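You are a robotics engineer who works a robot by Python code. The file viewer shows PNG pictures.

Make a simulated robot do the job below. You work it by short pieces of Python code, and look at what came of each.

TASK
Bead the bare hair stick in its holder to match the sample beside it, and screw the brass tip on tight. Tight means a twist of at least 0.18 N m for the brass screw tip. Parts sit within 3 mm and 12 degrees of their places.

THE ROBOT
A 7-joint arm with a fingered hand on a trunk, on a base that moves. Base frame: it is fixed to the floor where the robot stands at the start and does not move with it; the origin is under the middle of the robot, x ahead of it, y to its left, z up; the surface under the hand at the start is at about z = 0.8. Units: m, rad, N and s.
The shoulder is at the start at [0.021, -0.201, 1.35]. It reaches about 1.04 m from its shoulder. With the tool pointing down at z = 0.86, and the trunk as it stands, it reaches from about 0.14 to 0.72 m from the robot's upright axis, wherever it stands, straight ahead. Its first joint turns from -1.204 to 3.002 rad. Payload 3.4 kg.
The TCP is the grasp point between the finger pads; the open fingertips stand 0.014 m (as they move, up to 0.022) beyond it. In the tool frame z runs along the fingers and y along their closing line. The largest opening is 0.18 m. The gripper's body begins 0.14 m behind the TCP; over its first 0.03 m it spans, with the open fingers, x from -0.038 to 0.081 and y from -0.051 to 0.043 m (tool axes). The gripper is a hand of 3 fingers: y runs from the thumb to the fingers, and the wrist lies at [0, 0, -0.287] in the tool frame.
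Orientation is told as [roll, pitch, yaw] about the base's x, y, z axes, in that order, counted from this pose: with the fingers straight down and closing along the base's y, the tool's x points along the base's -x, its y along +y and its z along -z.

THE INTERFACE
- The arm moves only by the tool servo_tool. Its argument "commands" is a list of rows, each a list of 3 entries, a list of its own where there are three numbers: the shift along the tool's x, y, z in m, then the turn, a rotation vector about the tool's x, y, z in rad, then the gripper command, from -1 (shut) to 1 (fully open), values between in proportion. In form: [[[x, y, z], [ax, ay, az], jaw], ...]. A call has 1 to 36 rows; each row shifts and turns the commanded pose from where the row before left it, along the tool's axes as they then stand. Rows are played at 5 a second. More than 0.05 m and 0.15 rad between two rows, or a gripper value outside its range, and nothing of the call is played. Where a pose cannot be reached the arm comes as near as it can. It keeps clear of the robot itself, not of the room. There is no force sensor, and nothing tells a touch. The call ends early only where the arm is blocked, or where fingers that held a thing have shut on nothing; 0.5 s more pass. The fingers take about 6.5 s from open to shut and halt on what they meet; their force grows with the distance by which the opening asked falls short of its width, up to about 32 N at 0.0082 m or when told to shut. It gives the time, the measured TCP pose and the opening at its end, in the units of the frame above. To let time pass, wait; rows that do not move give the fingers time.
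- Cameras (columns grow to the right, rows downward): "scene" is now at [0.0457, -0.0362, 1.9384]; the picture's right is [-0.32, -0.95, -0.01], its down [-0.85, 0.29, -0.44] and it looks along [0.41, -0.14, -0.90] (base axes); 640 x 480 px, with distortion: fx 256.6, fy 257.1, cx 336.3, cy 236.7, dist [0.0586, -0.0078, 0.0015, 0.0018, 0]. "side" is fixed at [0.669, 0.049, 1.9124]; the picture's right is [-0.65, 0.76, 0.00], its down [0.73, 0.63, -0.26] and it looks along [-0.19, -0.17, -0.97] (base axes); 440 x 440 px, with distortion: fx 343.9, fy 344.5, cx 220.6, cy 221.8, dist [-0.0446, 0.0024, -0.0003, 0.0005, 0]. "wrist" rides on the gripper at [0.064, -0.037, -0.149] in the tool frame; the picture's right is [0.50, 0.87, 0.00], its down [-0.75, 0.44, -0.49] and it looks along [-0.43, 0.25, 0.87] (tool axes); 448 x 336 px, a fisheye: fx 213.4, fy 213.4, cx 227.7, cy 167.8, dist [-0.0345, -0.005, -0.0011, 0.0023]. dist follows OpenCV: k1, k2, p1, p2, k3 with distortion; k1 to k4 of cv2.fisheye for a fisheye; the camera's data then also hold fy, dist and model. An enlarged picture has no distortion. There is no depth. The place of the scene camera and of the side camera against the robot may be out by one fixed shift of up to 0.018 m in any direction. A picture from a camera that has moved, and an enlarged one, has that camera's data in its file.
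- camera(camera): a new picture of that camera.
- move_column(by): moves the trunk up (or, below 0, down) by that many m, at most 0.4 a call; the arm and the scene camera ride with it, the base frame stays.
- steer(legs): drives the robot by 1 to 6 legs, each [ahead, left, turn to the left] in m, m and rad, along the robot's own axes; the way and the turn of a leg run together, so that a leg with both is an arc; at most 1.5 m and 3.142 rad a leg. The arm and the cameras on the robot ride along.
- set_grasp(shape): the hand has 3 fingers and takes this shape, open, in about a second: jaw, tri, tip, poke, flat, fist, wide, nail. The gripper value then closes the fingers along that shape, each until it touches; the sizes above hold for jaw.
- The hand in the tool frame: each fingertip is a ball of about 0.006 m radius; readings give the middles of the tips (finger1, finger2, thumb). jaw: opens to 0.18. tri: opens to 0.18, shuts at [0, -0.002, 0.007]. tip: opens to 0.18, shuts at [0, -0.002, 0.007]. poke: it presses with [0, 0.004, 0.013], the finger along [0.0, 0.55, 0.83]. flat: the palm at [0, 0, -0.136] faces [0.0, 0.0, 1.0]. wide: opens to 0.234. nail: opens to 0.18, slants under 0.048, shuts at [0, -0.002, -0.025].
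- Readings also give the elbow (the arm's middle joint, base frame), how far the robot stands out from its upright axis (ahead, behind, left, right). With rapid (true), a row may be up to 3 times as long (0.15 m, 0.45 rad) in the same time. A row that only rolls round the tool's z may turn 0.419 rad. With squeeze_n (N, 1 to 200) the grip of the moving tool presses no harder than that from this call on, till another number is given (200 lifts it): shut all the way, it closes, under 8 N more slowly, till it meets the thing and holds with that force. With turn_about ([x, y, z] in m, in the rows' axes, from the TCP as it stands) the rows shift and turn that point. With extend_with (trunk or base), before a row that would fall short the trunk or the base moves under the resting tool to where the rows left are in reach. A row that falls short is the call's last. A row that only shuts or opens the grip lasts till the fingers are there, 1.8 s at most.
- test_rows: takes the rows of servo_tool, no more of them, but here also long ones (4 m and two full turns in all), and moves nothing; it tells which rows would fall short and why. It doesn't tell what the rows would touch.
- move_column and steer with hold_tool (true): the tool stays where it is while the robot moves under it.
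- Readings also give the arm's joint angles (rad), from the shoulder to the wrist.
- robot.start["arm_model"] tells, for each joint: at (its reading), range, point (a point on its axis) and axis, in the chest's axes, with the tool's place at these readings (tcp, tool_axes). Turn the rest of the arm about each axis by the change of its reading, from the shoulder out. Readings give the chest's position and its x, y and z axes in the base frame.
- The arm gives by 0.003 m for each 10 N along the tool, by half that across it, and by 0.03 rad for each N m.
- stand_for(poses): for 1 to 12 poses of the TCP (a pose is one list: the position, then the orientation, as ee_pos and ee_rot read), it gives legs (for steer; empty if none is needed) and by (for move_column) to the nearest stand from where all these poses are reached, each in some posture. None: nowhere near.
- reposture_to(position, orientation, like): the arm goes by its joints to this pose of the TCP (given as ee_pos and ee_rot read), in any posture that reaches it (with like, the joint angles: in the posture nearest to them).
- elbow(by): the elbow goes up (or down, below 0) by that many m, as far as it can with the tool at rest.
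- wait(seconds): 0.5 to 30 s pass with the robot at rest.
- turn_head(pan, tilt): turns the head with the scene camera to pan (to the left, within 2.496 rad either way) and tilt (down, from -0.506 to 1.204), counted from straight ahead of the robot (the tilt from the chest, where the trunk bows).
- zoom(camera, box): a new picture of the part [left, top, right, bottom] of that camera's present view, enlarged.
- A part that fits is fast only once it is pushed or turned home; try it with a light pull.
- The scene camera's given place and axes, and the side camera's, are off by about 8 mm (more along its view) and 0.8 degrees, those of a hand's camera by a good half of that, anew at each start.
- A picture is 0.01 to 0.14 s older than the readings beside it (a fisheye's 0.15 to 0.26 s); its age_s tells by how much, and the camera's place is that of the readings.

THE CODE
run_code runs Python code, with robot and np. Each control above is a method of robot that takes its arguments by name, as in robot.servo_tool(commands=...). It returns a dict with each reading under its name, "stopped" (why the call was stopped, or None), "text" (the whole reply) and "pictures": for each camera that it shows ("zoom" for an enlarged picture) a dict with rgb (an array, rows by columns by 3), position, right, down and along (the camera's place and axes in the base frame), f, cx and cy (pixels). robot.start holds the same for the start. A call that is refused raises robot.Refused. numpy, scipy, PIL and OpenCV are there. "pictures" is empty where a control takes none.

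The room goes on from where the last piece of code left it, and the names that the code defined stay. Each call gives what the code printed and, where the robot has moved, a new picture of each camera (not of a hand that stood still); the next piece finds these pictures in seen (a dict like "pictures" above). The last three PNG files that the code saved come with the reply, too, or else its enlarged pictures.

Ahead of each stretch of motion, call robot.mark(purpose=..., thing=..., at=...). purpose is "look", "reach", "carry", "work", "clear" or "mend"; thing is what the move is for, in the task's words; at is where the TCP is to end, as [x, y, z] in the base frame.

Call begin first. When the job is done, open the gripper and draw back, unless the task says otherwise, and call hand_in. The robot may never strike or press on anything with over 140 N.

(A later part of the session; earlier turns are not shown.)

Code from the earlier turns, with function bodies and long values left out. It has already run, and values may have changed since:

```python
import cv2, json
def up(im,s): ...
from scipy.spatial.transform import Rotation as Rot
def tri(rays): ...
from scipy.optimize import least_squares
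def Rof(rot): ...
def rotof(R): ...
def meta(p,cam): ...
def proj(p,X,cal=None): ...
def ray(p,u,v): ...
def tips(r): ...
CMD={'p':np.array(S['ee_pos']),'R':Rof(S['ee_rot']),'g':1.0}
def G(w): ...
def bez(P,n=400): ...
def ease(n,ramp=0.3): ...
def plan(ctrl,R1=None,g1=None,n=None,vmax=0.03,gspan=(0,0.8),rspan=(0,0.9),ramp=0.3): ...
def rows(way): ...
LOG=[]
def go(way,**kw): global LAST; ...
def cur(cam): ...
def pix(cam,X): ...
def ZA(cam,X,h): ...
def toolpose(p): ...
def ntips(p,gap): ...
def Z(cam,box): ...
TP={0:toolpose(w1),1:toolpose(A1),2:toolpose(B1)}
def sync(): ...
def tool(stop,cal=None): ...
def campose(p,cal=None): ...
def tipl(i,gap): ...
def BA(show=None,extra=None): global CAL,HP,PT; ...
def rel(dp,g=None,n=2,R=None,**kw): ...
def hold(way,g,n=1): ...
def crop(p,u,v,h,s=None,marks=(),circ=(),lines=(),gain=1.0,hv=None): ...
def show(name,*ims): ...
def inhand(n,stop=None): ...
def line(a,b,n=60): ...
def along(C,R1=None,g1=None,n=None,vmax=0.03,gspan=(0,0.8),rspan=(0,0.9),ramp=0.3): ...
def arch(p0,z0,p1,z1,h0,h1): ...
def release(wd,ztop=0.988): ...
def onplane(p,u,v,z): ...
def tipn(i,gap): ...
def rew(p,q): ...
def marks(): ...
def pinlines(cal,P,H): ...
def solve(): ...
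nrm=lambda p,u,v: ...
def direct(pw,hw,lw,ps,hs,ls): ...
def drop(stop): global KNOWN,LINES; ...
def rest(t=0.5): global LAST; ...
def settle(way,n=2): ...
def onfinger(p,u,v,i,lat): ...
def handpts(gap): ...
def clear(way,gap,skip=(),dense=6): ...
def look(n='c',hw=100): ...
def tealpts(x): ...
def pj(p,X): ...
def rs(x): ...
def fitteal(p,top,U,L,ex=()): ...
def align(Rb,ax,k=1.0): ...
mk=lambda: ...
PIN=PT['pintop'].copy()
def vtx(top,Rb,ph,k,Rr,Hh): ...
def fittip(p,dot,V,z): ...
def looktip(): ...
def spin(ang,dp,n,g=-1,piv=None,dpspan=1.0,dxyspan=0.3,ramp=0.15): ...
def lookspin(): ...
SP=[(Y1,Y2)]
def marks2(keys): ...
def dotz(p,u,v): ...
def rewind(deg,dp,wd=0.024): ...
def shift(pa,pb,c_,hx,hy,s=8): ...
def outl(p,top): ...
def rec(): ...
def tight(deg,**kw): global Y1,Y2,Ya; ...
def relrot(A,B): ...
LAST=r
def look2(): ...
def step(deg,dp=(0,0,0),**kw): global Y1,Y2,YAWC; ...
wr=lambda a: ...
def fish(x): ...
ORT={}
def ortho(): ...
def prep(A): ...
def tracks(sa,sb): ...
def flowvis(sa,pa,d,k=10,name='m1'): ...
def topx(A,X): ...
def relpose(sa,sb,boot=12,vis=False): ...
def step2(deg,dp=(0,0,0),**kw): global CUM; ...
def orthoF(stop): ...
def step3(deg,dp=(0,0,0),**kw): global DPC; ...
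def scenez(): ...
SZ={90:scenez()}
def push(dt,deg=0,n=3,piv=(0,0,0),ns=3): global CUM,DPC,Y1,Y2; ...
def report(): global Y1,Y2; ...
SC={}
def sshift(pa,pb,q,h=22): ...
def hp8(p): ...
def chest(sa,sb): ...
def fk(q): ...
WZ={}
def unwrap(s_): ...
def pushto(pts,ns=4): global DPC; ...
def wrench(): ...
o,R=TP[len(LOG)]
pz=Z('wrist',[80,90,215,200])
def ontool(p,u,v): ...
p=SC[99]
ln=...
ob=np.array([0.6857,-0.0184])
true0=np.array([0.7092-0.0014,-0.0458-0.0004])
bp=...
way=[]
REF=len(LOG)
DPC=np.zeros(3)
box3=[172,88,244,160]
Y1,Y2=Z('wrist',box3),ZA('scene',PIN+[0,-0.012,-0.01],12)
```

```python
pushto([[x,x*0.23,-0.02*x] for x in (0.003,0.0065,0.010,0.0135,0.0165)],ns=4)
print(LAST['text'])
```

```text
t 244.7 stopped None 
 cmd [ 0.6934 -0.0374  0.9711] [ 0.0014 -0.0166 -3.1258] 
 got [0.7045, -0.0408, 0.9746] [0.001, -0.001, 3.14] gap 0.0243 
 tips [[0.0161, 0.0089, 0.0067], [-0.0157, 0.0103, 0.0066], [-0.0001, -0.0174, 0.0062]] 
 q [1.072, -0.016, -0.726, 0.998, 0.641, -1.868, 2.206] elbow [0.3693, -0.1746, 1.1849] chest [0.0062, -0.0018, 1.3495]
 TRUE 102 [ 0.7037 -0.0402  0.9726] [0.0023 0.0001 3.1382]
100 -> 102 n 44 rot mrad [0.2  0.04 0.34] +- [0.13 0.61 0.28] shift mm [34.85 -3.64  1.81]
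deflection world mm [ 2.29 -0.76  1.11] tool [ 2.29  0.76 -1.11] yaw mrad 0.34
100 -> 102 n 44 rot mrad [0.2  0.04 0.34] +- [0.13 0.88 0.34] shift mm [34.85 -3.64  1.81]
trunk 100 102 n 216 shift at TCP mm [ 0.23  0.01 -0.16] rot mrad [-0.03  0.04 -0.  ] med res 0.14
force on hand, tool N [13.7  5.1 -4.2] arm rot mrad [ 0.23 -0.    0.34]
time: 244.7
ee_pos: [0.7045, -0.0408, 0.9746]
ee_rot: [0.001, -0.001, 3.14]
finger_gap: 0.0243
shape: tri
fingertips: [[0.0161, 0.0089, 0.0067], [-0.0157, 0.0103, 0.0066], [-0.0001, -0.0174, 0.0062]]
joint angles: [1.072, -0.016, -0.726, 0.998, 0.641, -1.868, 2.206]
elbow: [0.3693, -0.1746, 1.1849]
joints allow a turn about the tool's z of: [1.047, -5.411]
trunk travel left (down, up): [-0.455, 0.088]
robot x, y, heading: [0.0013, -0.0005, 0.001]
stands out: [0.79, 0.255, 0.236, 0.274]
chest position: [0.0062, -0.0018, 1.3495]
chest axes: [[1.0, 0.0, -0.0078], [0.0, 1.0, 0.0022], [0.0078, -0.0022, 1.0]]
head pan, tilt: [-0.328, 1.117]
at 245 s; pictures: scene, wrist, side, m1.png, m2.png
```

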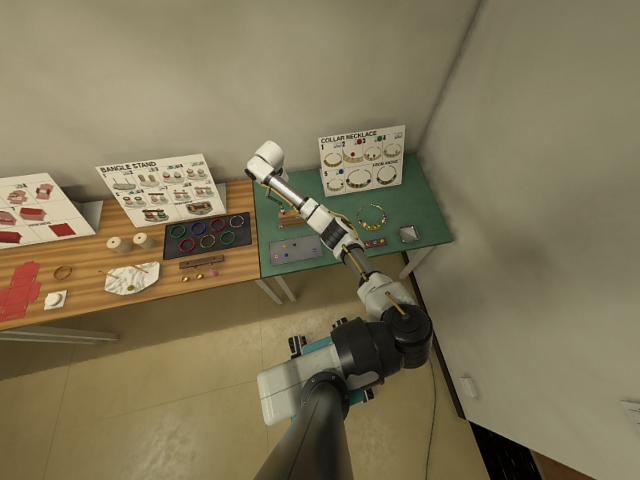

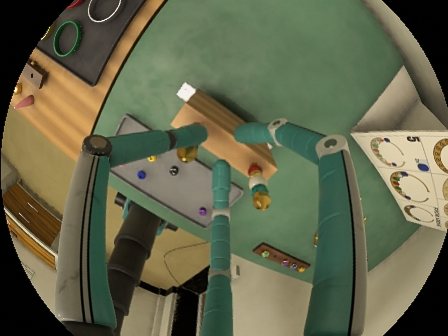

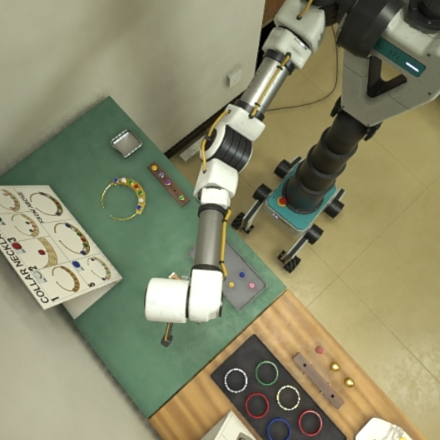

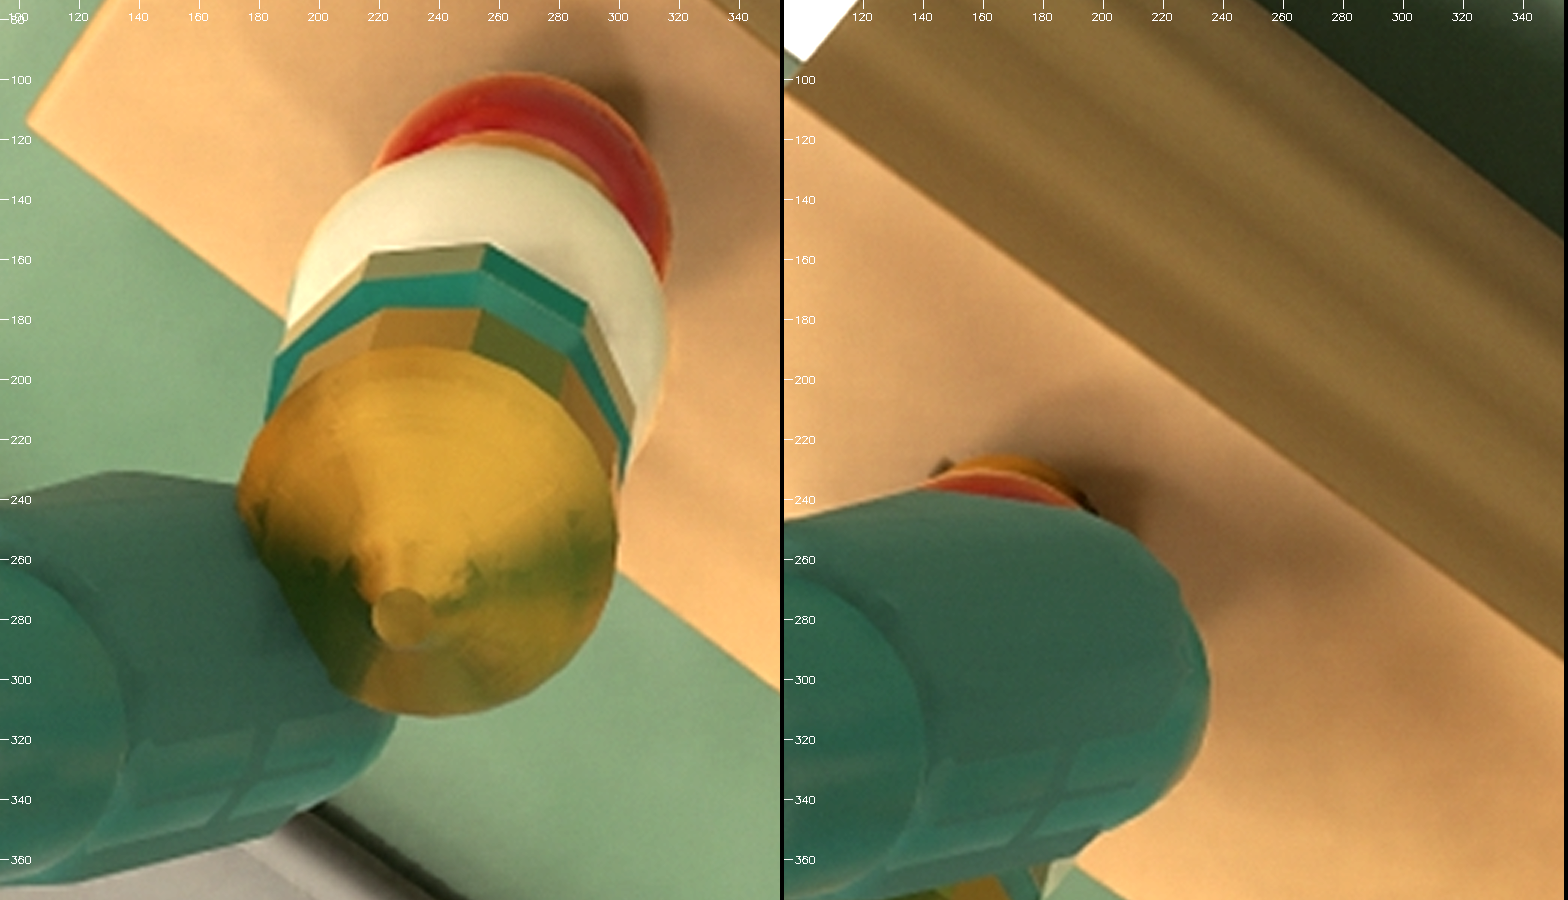

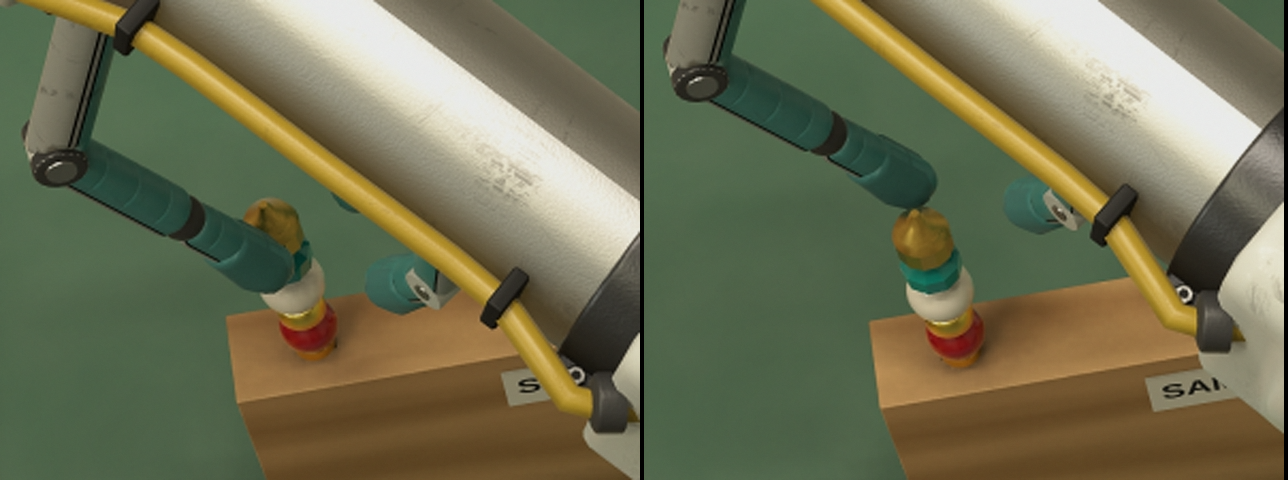

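```python
robot.mark(purpose='mend',thing='brass tip',at=[0.678,-0.0365,0.972])
# commanded frame of stop 100: ball stood at (-15.0,+0.5) mm from the tip's axis
b0=np.array([-0.015,0.0005]);bnow=b0+DPC[:2];print(bnow,DPC)
Rw=CMD['R'].T
bp=[np.r_[0.016*np.cos(a),0.0165*np.sin(a),0.0006*(1+np.cos(a))/2] for a in np.radians([18,54,90,126,160])]+[np.array([-0.0145,0.0003,0.0003])]
bp+=[np.array([x,0.0003-0.23*max(0,x+0.009),0.0006]) for x in (-0.011,-0.007,-0.003,0.001,0.005,0.0075)]
pushto([Rw@(b-np.r_[bnow,DPC[2]]) for b in bp],ns=4)
```

```text
[ 0.0176 -0.0024] [ 0.0326 -0.0029  0.0007]
t 248.1 stopped None 
 cmd [ 0.6936 -0.0413  0.9725] [0.0023 0.0001 3.1382] 
 got [0.6782, -0.0378, 0.9735] [0.001, -0.022, -3.113] gap 0.0251 
 tips [[0.0161, 0.0089, 0.0067], [-0.0157, 0.0103, 0.0066], [-0.0012, -0.0198, 0.0063]] 
 q [1.033, 0.005, -0.731, 1.075, 0.663, -1.915, 2.213] elbow [0.3654, -0.1803, 1.1693] chest [-0.0022, -0.001, 1.3495]
 TRUE 103 [ 0.6777 -0.0361  0.9724] [ 0.002  -0.0235 -3.1133]
100 -> 103 n 97 rot mrad [ 0.6  23.17 29.25] +- [0.12 0.21 0.08] shift mm [ 7.86 -1.34  0.27]
deflection world mm [-14.64   2.66  -0.33] tool [-14.55  -3.07   0.67] yaw mrad 29.25
100 -> 103 n 97 rot mrad [ 0.6  23.17 29.25] +- [0.18 0.26 0.04] shift mm [ 7.86 -1.34  0.27]
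trunk 100 103 n 216 shift at TCP mm [-5.28  0.01  3.94] rot mrad [ 1.5  -3.05  0.85] med res 1.75
force on hand, tool N [-61.2 -19.5  14.9] arm rot mrad [-0.9  26.21 28.4 ]
at 248 s; pictures: scene, wrist, side, m1.png, m2.png
```

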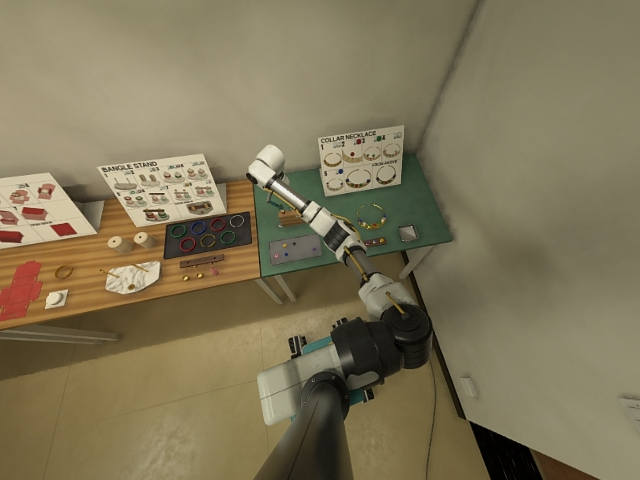

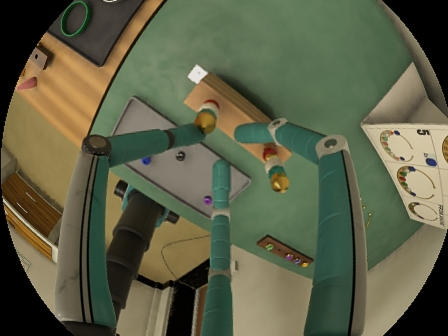

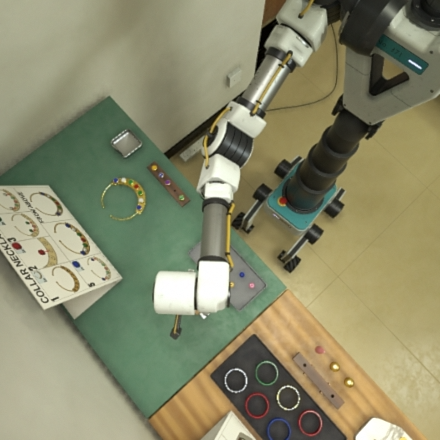

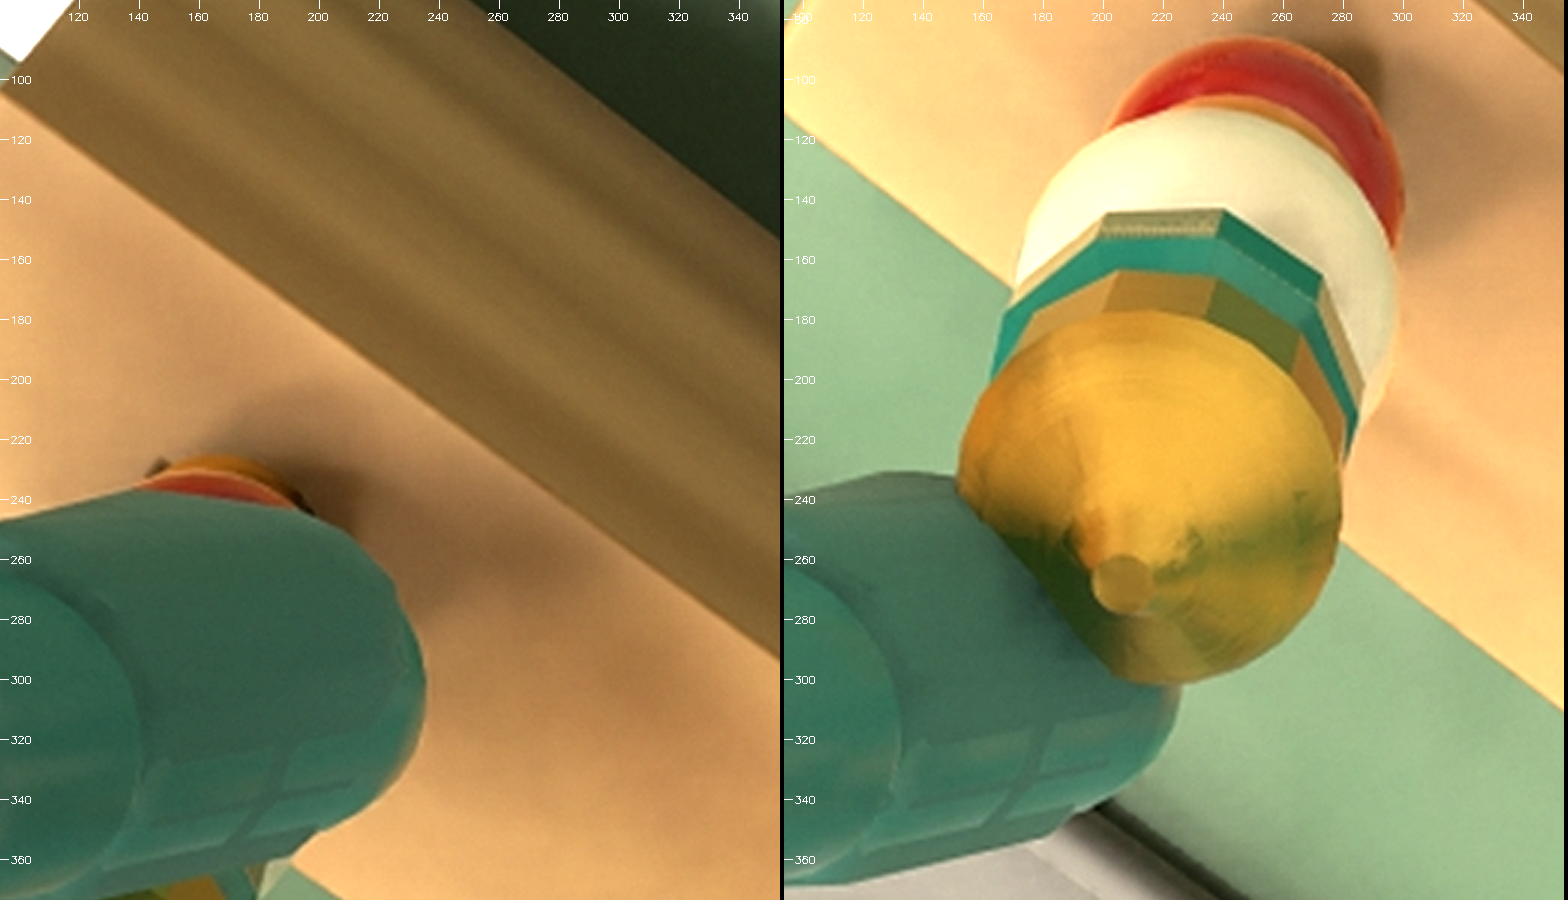

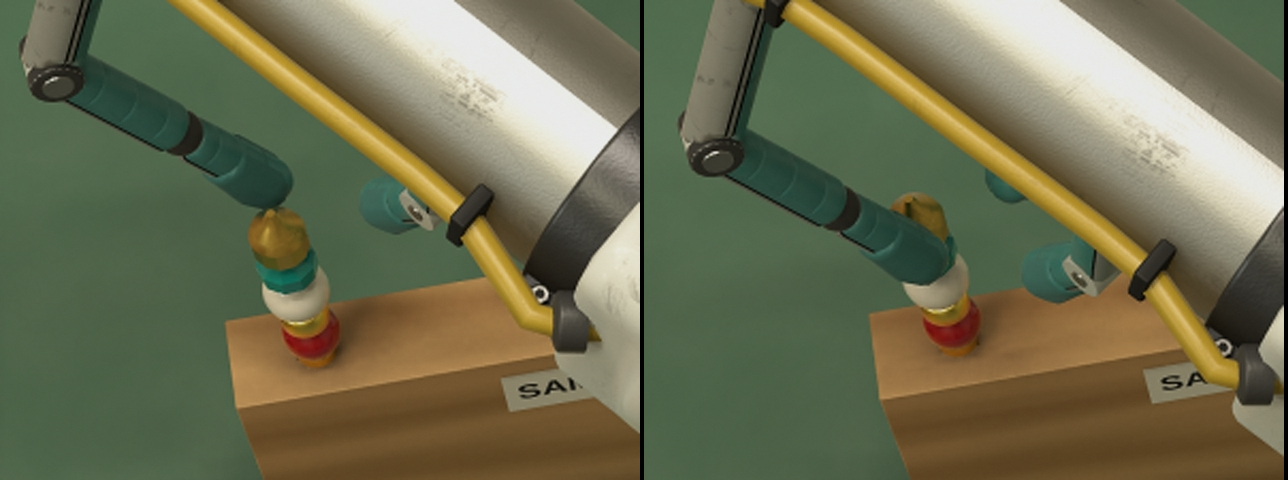

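```python
robot.mark(purpose='work',thing='brass tip',at=[0.679,-0.037,0.972])
Rw=CMD['R'].T
pushto([Rw@np.array([x,-0.19*x,0.0]) for x in (0.003,0.0065,0.010,0.012)],ns=4)
print(LAST['robot x, y, heading'],LAST['stopped'])
```

```text
t 250.3 stopped None 
 cmd [ 0.6897 -0.0384  0.9724] [ 0.002  -0.0235 -3.1133] 
 got [0.6791, -0.0373, 0.9717] [-0.001, -0.036, -3.092] gap 0.0254 
 tips [[0.0161, 0.0089, 0.0067], [-0.0157, 0.0103, 0.0066], [-0.0001, -0.0198, 0.0082]] 
 q [1.059, -0.007, -0.738, 1.009, 0.681, -1.894, 2.171] elbow [0.3686, -0.1774, 1.1796] chest [-0.0066, -0.0007, 1.3484]
 TRUE 104 [ 0.678  -0.0369  0.9708] [-0.0007 -0.0377 -3.0935]
100 -> 104 n 81 rot mrad [ 3.41 36.87 51.09] +- [0.09 0.18 0.13] shift mm [ 9.32 -0.87 -0.18]
deflection world mm [-25.18   5.4   -0.78] tool [-24.84  -6.6    1.73] yaw mrad 51.09
100 -> 104 n 81 rot mrad [ 3.41 36.87 51.09] +- [0.12 0.17 0.07] shift mm [ 9.32 -0.87 -0.18]
trunk 100 104 n 216 shift at TCP mm [-8.44  0.55  6.54] rot mrad [ 1.85 -5.12  1.36] med res 2.78
force on hand, tool N [-108.   -37.6   26.5] arm rot mrad [ 1.56 41.99 49.73]
[0.0012, -0.0005, 0.001] None
at 250 s; pictures: scene, wrist, side, m1.png, m2.png
```

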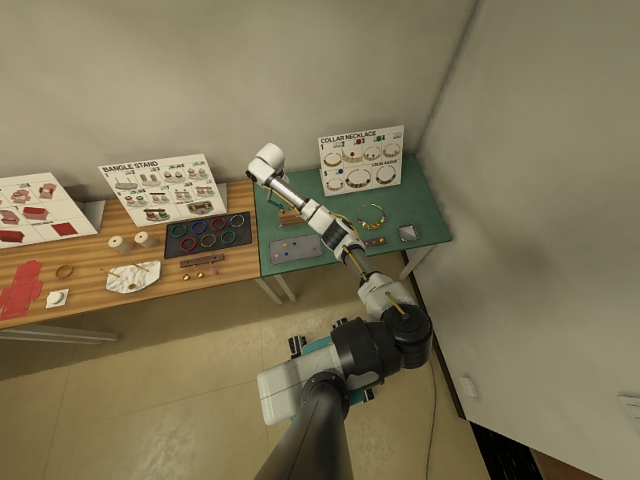

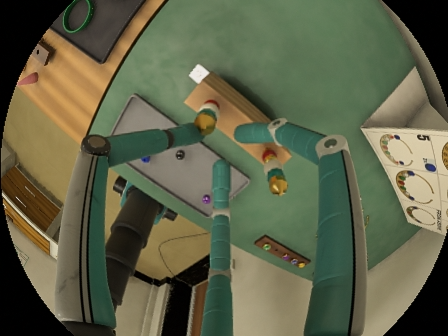

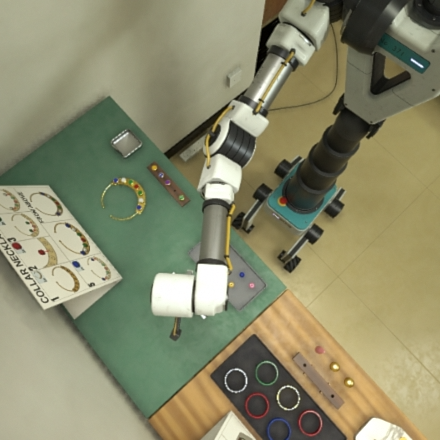

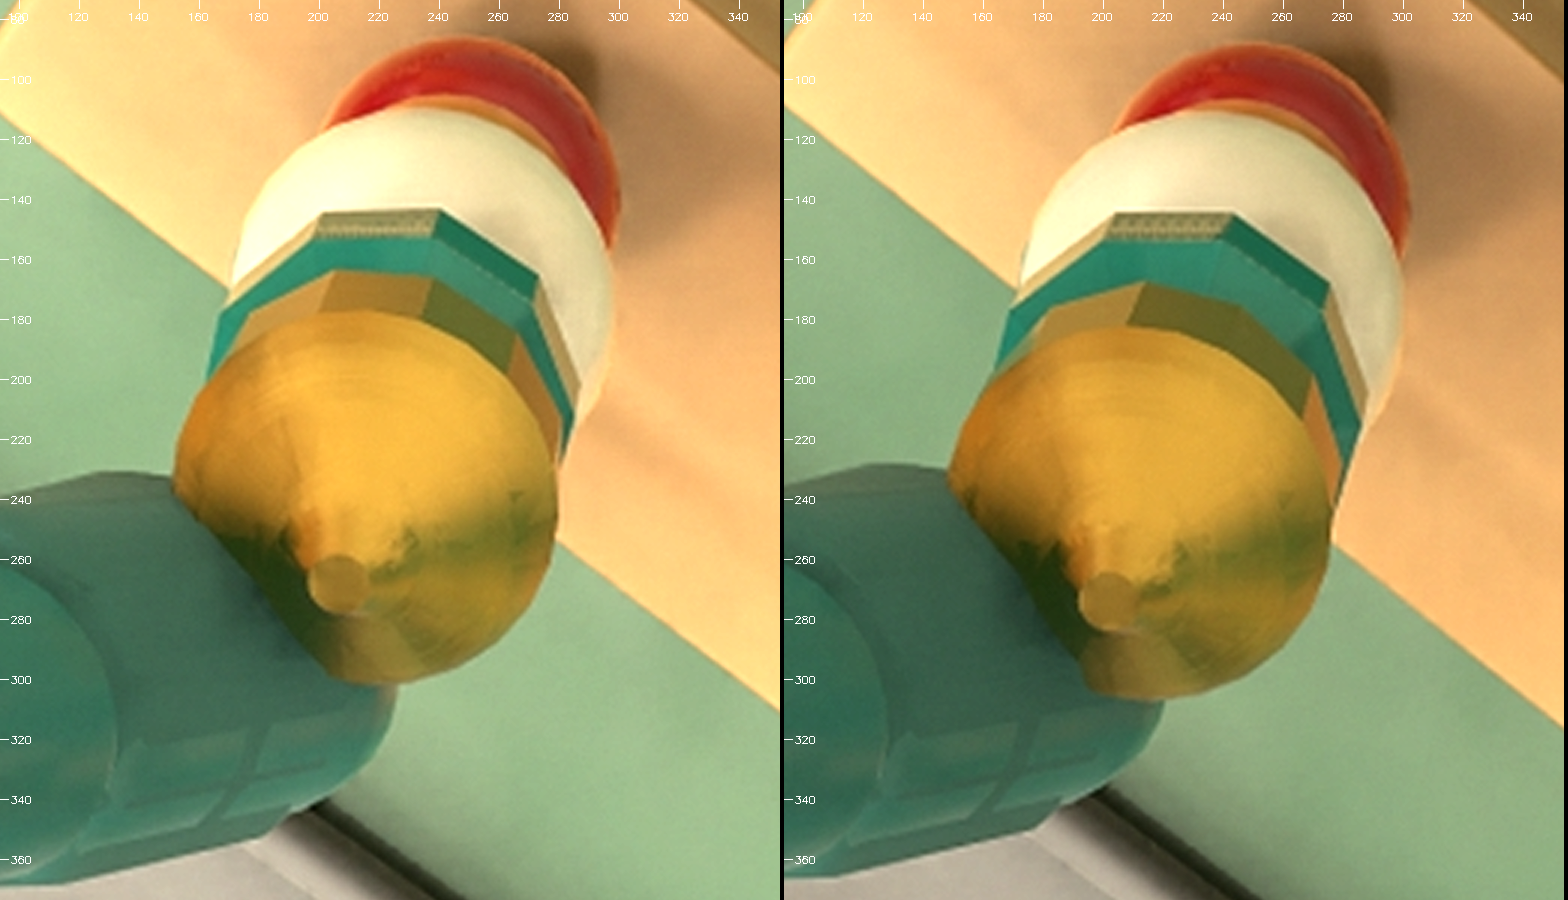

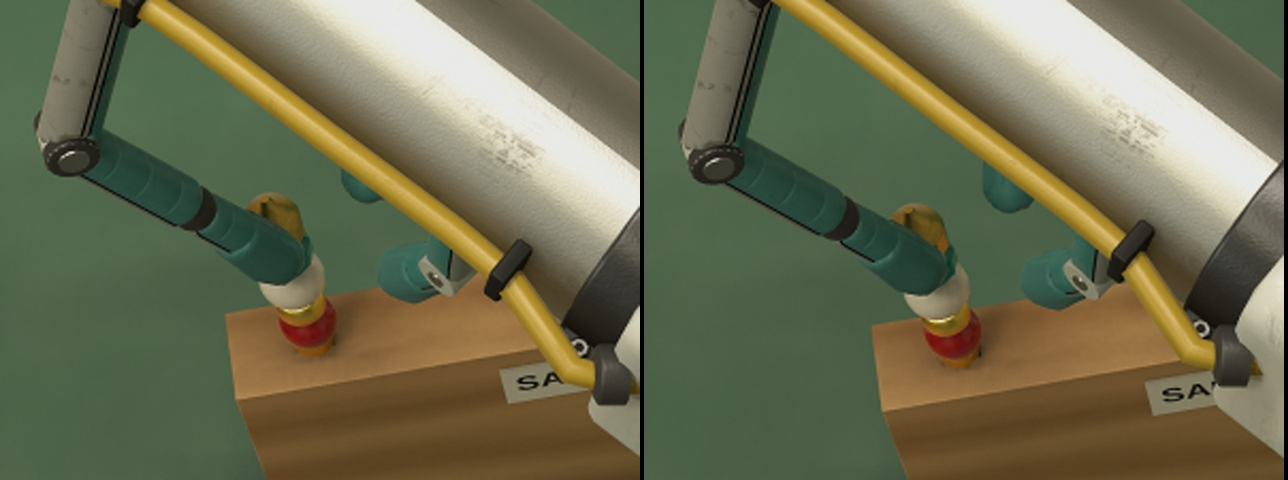

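```python
for a_,b_ in SP: SC[b_['stop']]=b_;WZ[a_['stop']]=a_
ims=[]
for s_,cy_ in ((102,321),(101,316),(103,314),(104,326)):
    im=crop(SC[s_],290,cy_-38,62,hv=100,s=4,gain=1.6);cv2.putText(im,str(s_),(30,60),0,1,(255,0,0),2);ims.append(im)
show('m1',*ims)
n_=Z('wrist',box3);show('m2',crop(WZ[104],224,200,100,hv=125,s=3,gain=1.5),crop(n_,224,200,100,hv=125,s=3,gain=1.5))
print(robot.camera(camera='wrist')['text'][:400])
```

```text
taken
at 250 s; pictures: m1.png, m2.png
```

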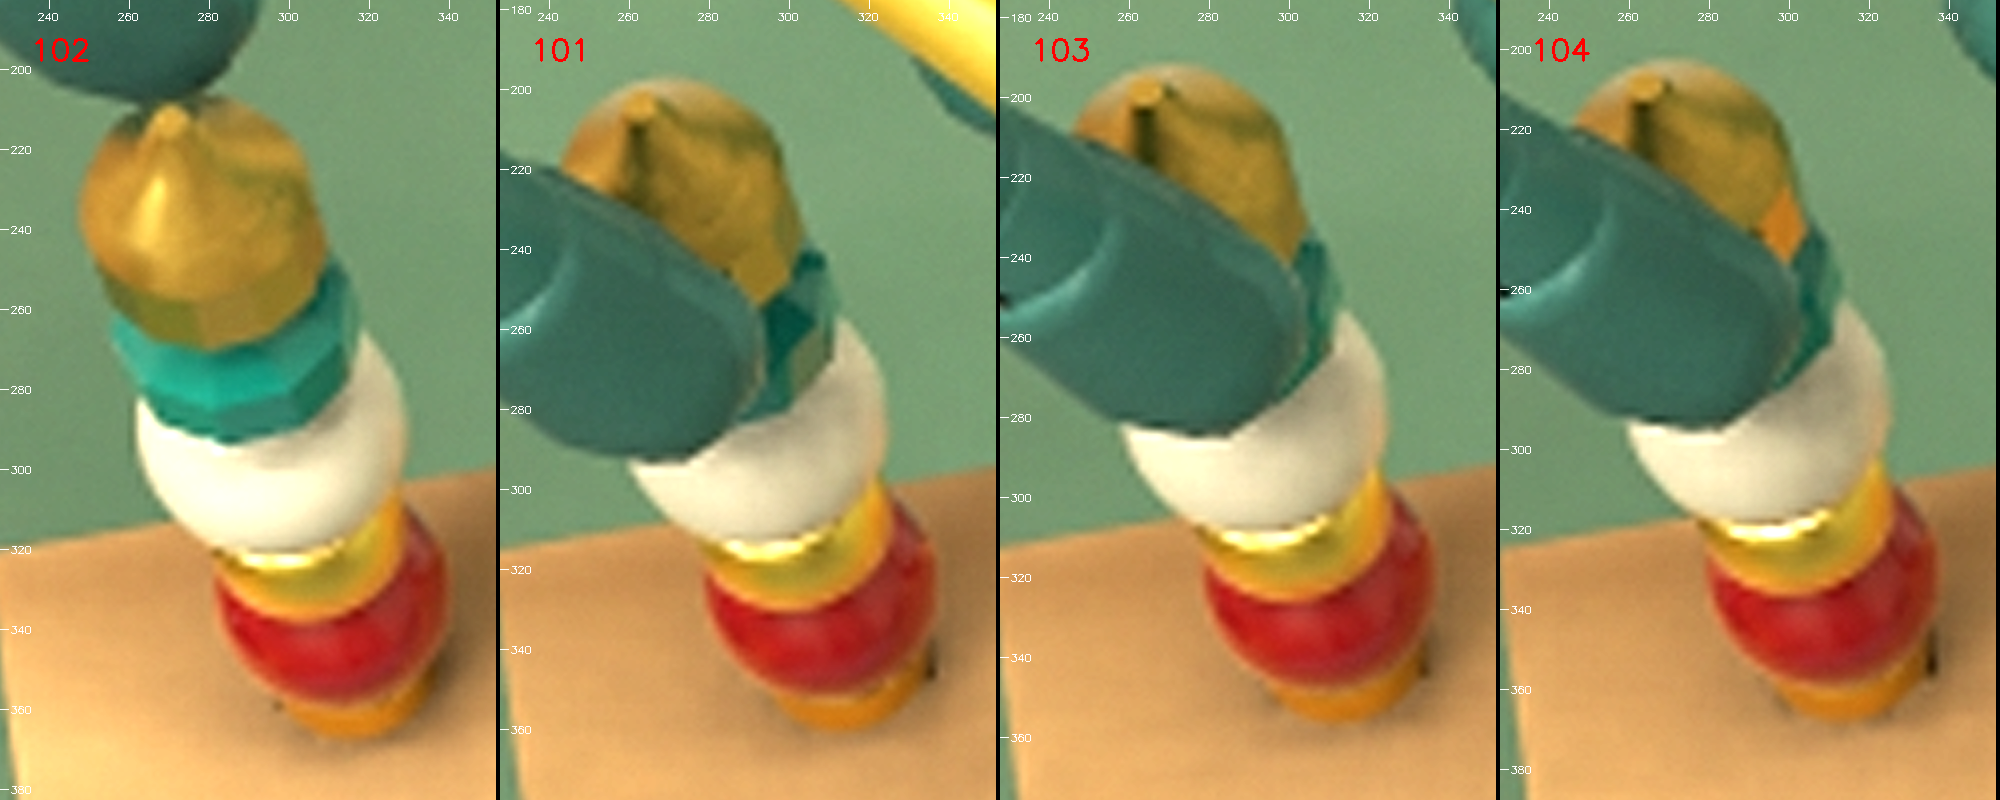

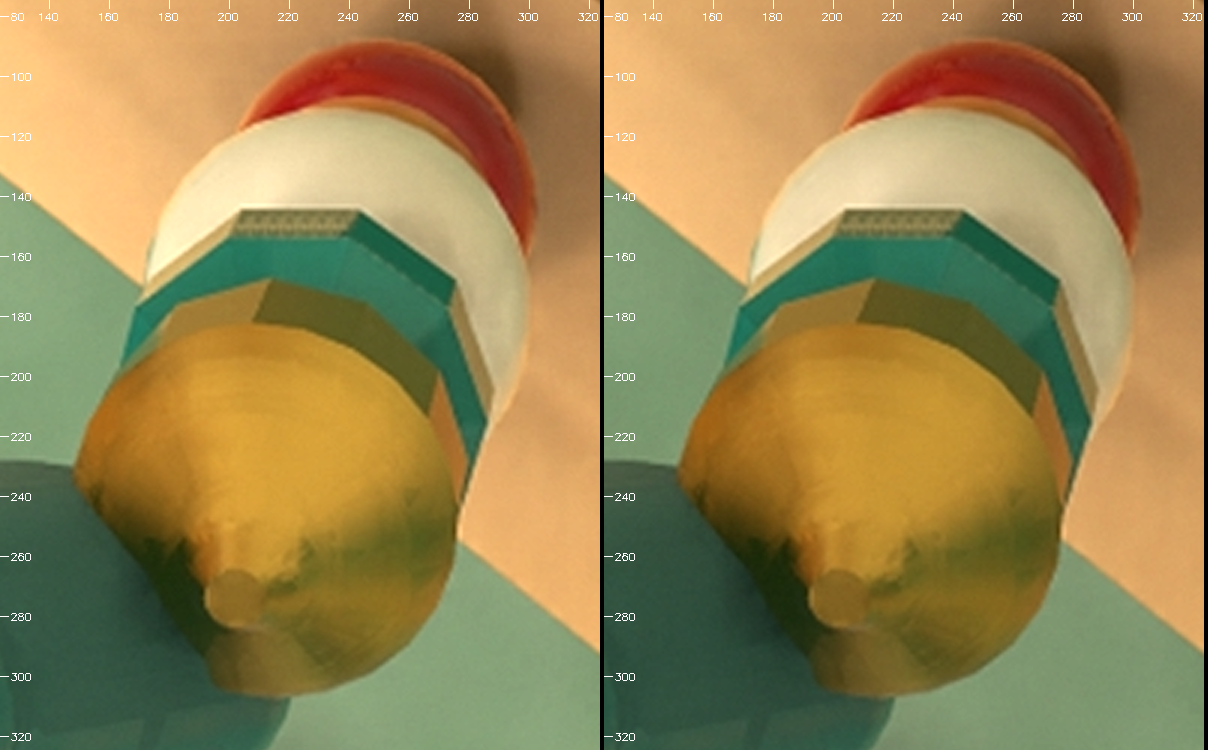

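```python
robot.mark(purpose='mend',thing='brass tip',at=[0.670,-0.036,0.972])
Rw=ORT[100]['Rt'].T
pushto([Rw@(-DPC*s) for s in (0.08,0.2,0.35,0.5,0.65,0.8,0.92,1.0)],ns=4)
```

```text
t 252.8 stopped None 
 cmd [ 0.6432 -0.0324  0.9715] [-0.0007 -0.0377 -3.0935] 
 got [0.6708, -0.0369, 0.9739] [0.001, 0.0, 3.139] gap 0.0245 
 tips [[0.0161, 0.0089, 0.0067], [-0.0157, 0.0103, 0.0066], [0.0, -0.0188, 0.0068]] 
 q [0.977, 0.019, -0.705, 1.204, 0.623, -1.96, 2.274] elbow [0.3508, -0.1875, 1.1523] chest [0.0054, -0.0041, 1.3489]
 TRUE 105 [ 0.6697 -0.0368  0.973 ] [-0.     -0.0019  3.1396]
100 -> 105 n 116 rot mrad [ 0.07 -0.85  0.23] +- [0.03 0.03 0.02] shift mm [ 0.46 -0.18  1.16]
deflection world mm [ 0.73  1.59 -0.17] tool [ 0.73 -1.59  0.17] yaw mrad 0.23
100 -> 105 n 116 rot mrad [ 0.07 -0.85  0.23] +- [0.02 0.03 0.02] shift mm [ 0.46 -0.18  1.16]
trunk 100 105 n 220 shift at TCP mm [ 0.04 -0.1   0.03] rot mrad [ 0.07 -0.04 -0.02] med res 0.12
force on hand, tool N [  4.6 -11.3   0.7] arm rot mrad [ 0.01 -0.81  0.25]
at 253 s; pictures: scene, wrist, side, m1.png, m2.png
```

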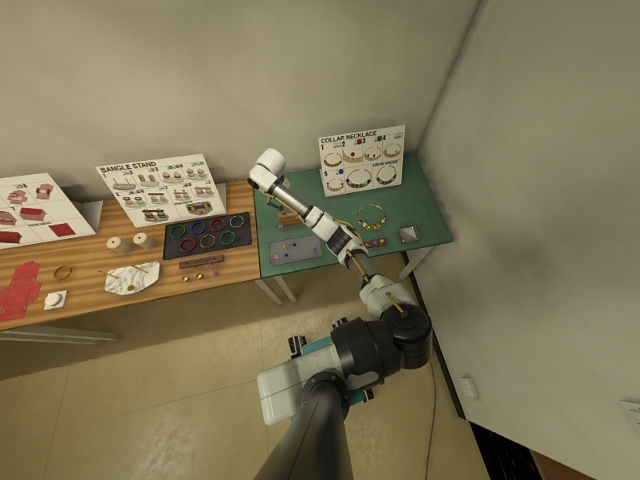

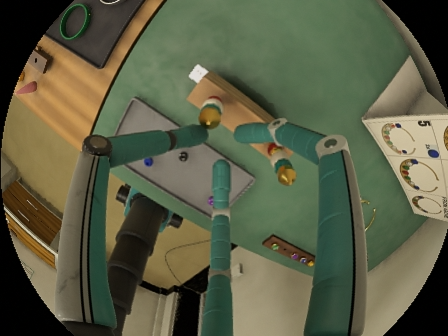

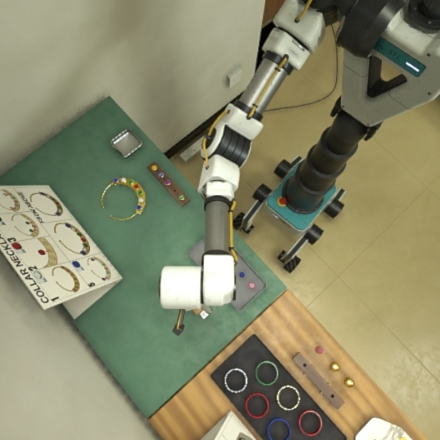

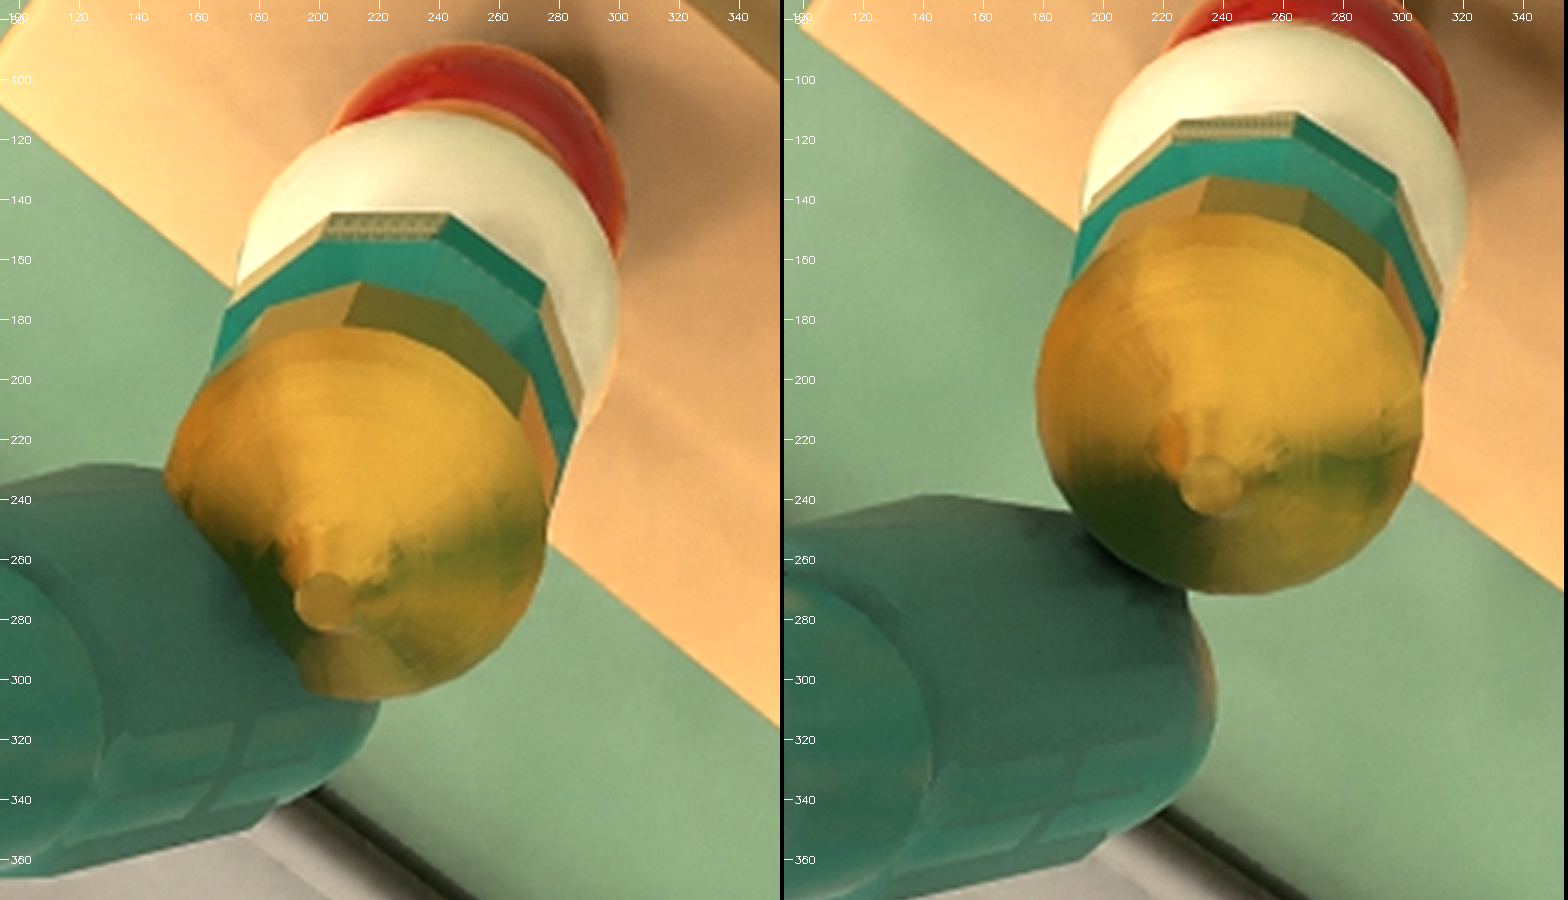

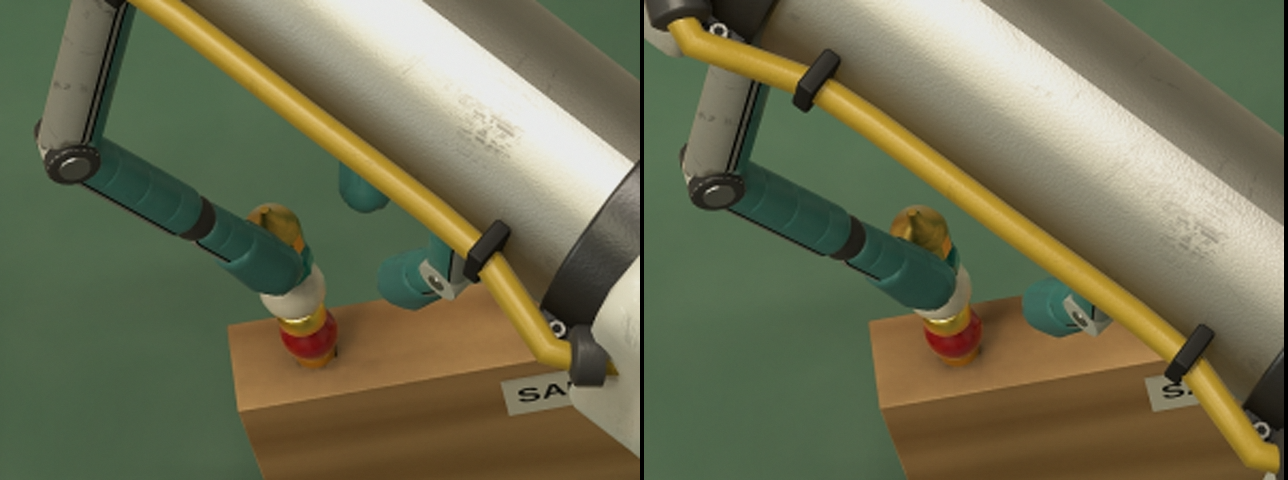

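```python
for a_,b_ in SP: SC[b_['stop']]=b_;WZ[a_['stop']]=a_
show('m1',crop(WZ[100],250,168,85,hv=120,s=4,gain=1.4),crop(WZ[105],250,168,85,hv=120,s=4,gain=1.4))
show('m2',crop(SC[100],290,285,62,hv=100,s=5,gain=1.5),crop(SC[105],290,285,62,hv=100,s=5,gain=1.5))
from scipy.ndimage import map_coordinates
def circfit(p,c,r0,a0,a1,w=4):
    im=cv2.GaussianBlur(p['rgb'].astype(np.float32),(0,0),0.8);an=np.radians(np.linspace(a0,a1,90));rs=np.arange(r0-w,r0+w,0.1);P=[]
    for a in an:
        pr=np.stack([map_coordinates(im[...,k],[c[1]-rs*np.sin(a),c[0]+rs*np.cos(a)],order=3,prefilter=False) for k in range(3)],1)
        j=np.argmax(np.linalg.norm(np.gradient(pr,axis=0),axis=1));P.append([c[0]+rs[j]*np.cos(a),c[1]-rs[j]*np.sin(a)])
    P=np.array(P);s_=least_squares(lambda x:np.hypot(*(P-x[:2]).T)-x[2],[*c,r0],loss='cauchy',f_scale=0.4);return np.round(s_.x,1)
for s_,d in ((100,(0,0,0,0)),(105,(-2,-7.5,0,-7))):
    p=WZ[s_];print(s_,'tip',circfit(p,(244.5+d[0],215+d[1]),64,150,390),'dot',circfit(p,(238+d[0],243.3+d[1]),10,180,360,2.5),'white',circfit(p,(258+d[2],152+d[3]),64,0,170))
```

```text
100 tip [245.2 212.9  66. ] dot [238.  242.5  10.5] white [256.5 152.4  64.3]
105 tip [243.5 205.8  66.1] dot [235.8 234.6  10.4] white [256.5 144.7  64. ]
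at 253 s; pictures: m1.png, m2.png
```

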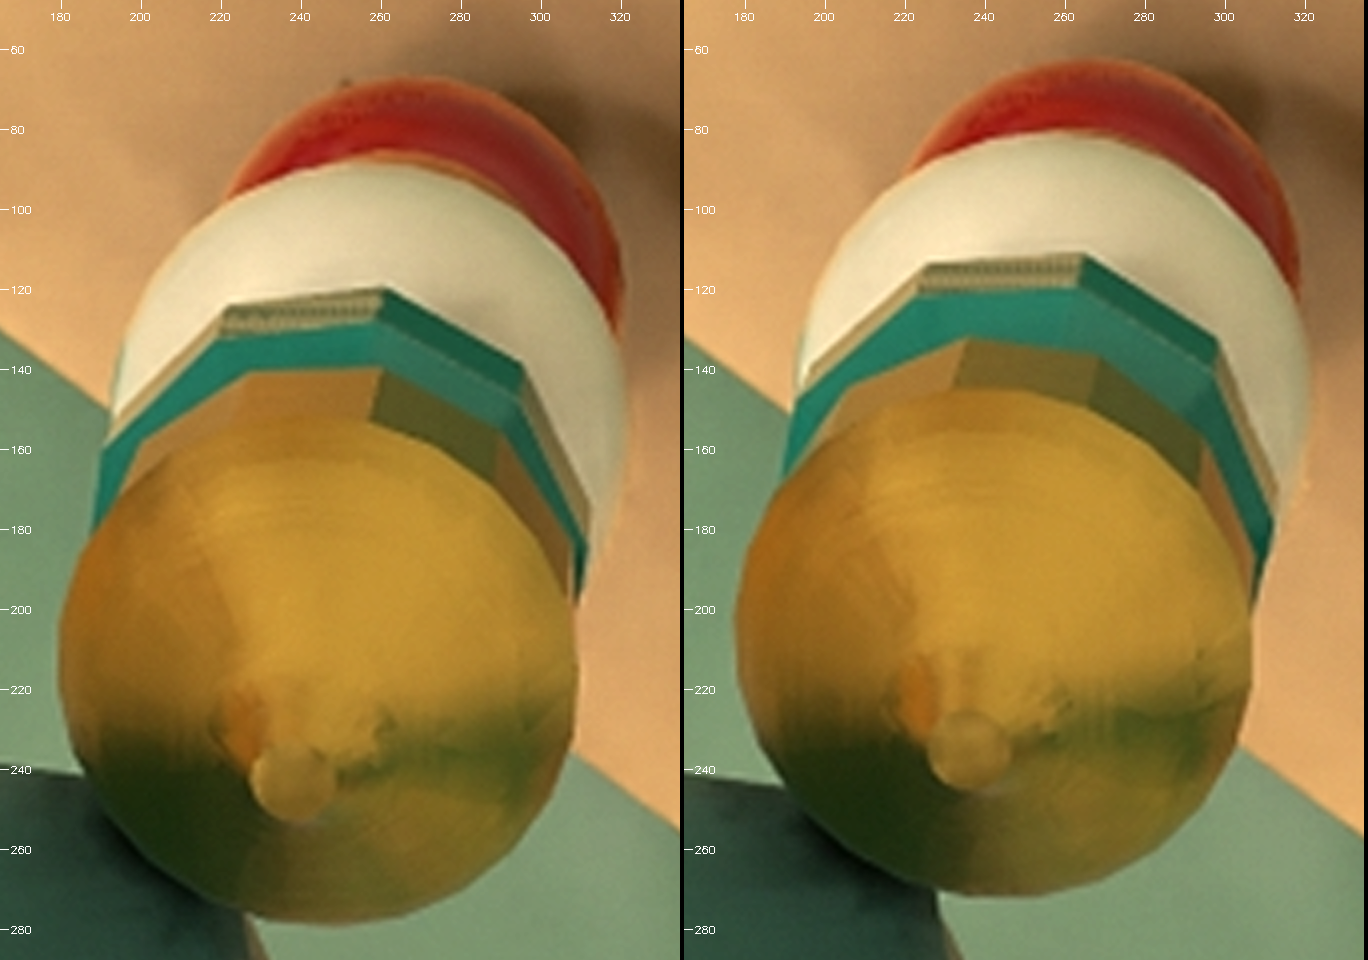

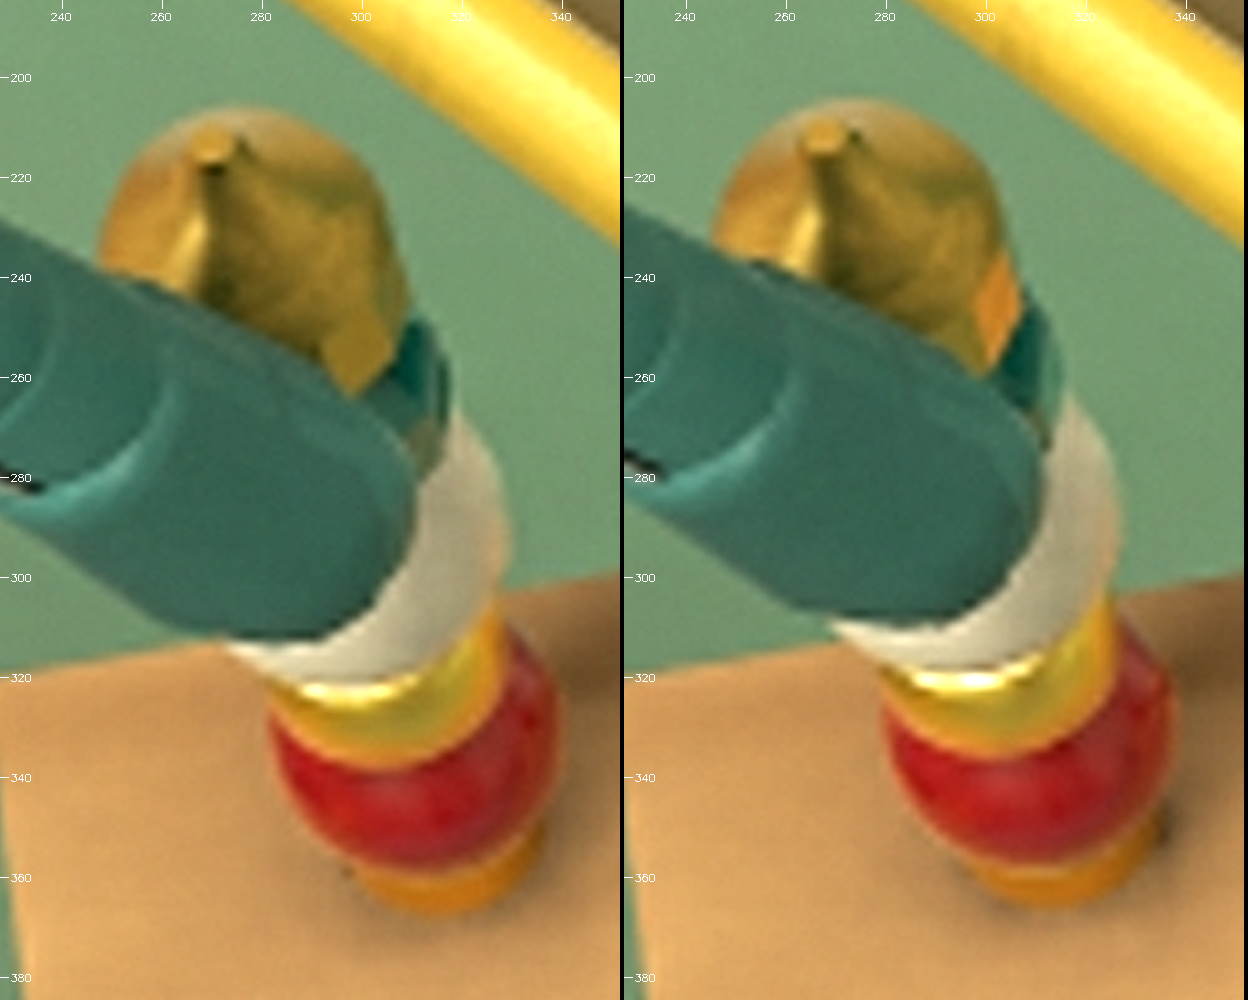

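```python
robot.mark(purpose='work',thing='brass tip',at=[0.679,-0.0365,0.9745])
REF=105;DPC=np.zeros(3);RC=ORT[105]['Rt'].copy()
def pushw(pts,ns=4):
    global DPC
    CMD['R']=RC.copy();way=[(CMD['p']+np.array(q),RC,CMD['g']) for q in pts];DPC=DPC+pts[-1]
    r=go(settle(way,ns));sync();report();wrench()
pushw([[0.001,0.0003,0.0028]]+[[x,0.0003-0.21*max(0,x-0.006),0.003+0.015*x] for x in (0.0045,0.009,0.014,0.019,0.024,0.028,0.031)])
```

```text
t 255.8 stopped None 
 cmd [ 0.7007 -0.0417  0.9765] [-0.     -0.0019  3.1396] 
 got [0.6788, -0.0386, 0.9784] [-0.001, -0.04, -3.1] gap 0.0249 
 tips [[0.0161, 0.0089, 0.0067], [-0.0157, 0.0103, 0.0066], [-0.0001, -0.0202, 0.0082]] 
 q [1.061, -0.002, -0.738, 1.035, 0.689, -1.915, 2.19] elbow [0.3669, -0.1792, 1.1823] chest [-0.0046, -0.0011, 1.3478]
 TRUE 106 [ 0.6775 -0.037   0.9762] [-0.0012 -0.0405 -3.099 ]
105 -> 106 n 75 rot mrad [ 1.37 40.1  44.24] +- [0.66 0.17 0.36] shift mm [ 7.8  -1.35  4.42]
deflection world mm [-23.2    3.6    0.96] tool [-23.04  -4.58  -0.02] yaw mrad 44.24
105 -> 106 n 75 rot mrad [ 1.37 40.1  44.24] +- [0.23 0.14 0.12] shift mm [ 7.8  -1.35  4.42]
trunk 105 106 n 213 shift at TCP mm [-6.96  0.35  4.45] rot mrad [ 1.84 -3.63  1.21] med res 2.45
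force on hand, tool N [-106.2  -26.2   13.8] arm rot mrad [-0.47 43.73 43.03]
at 256 s; pictures: scene, wrist, side, m1.png, m2.png
```

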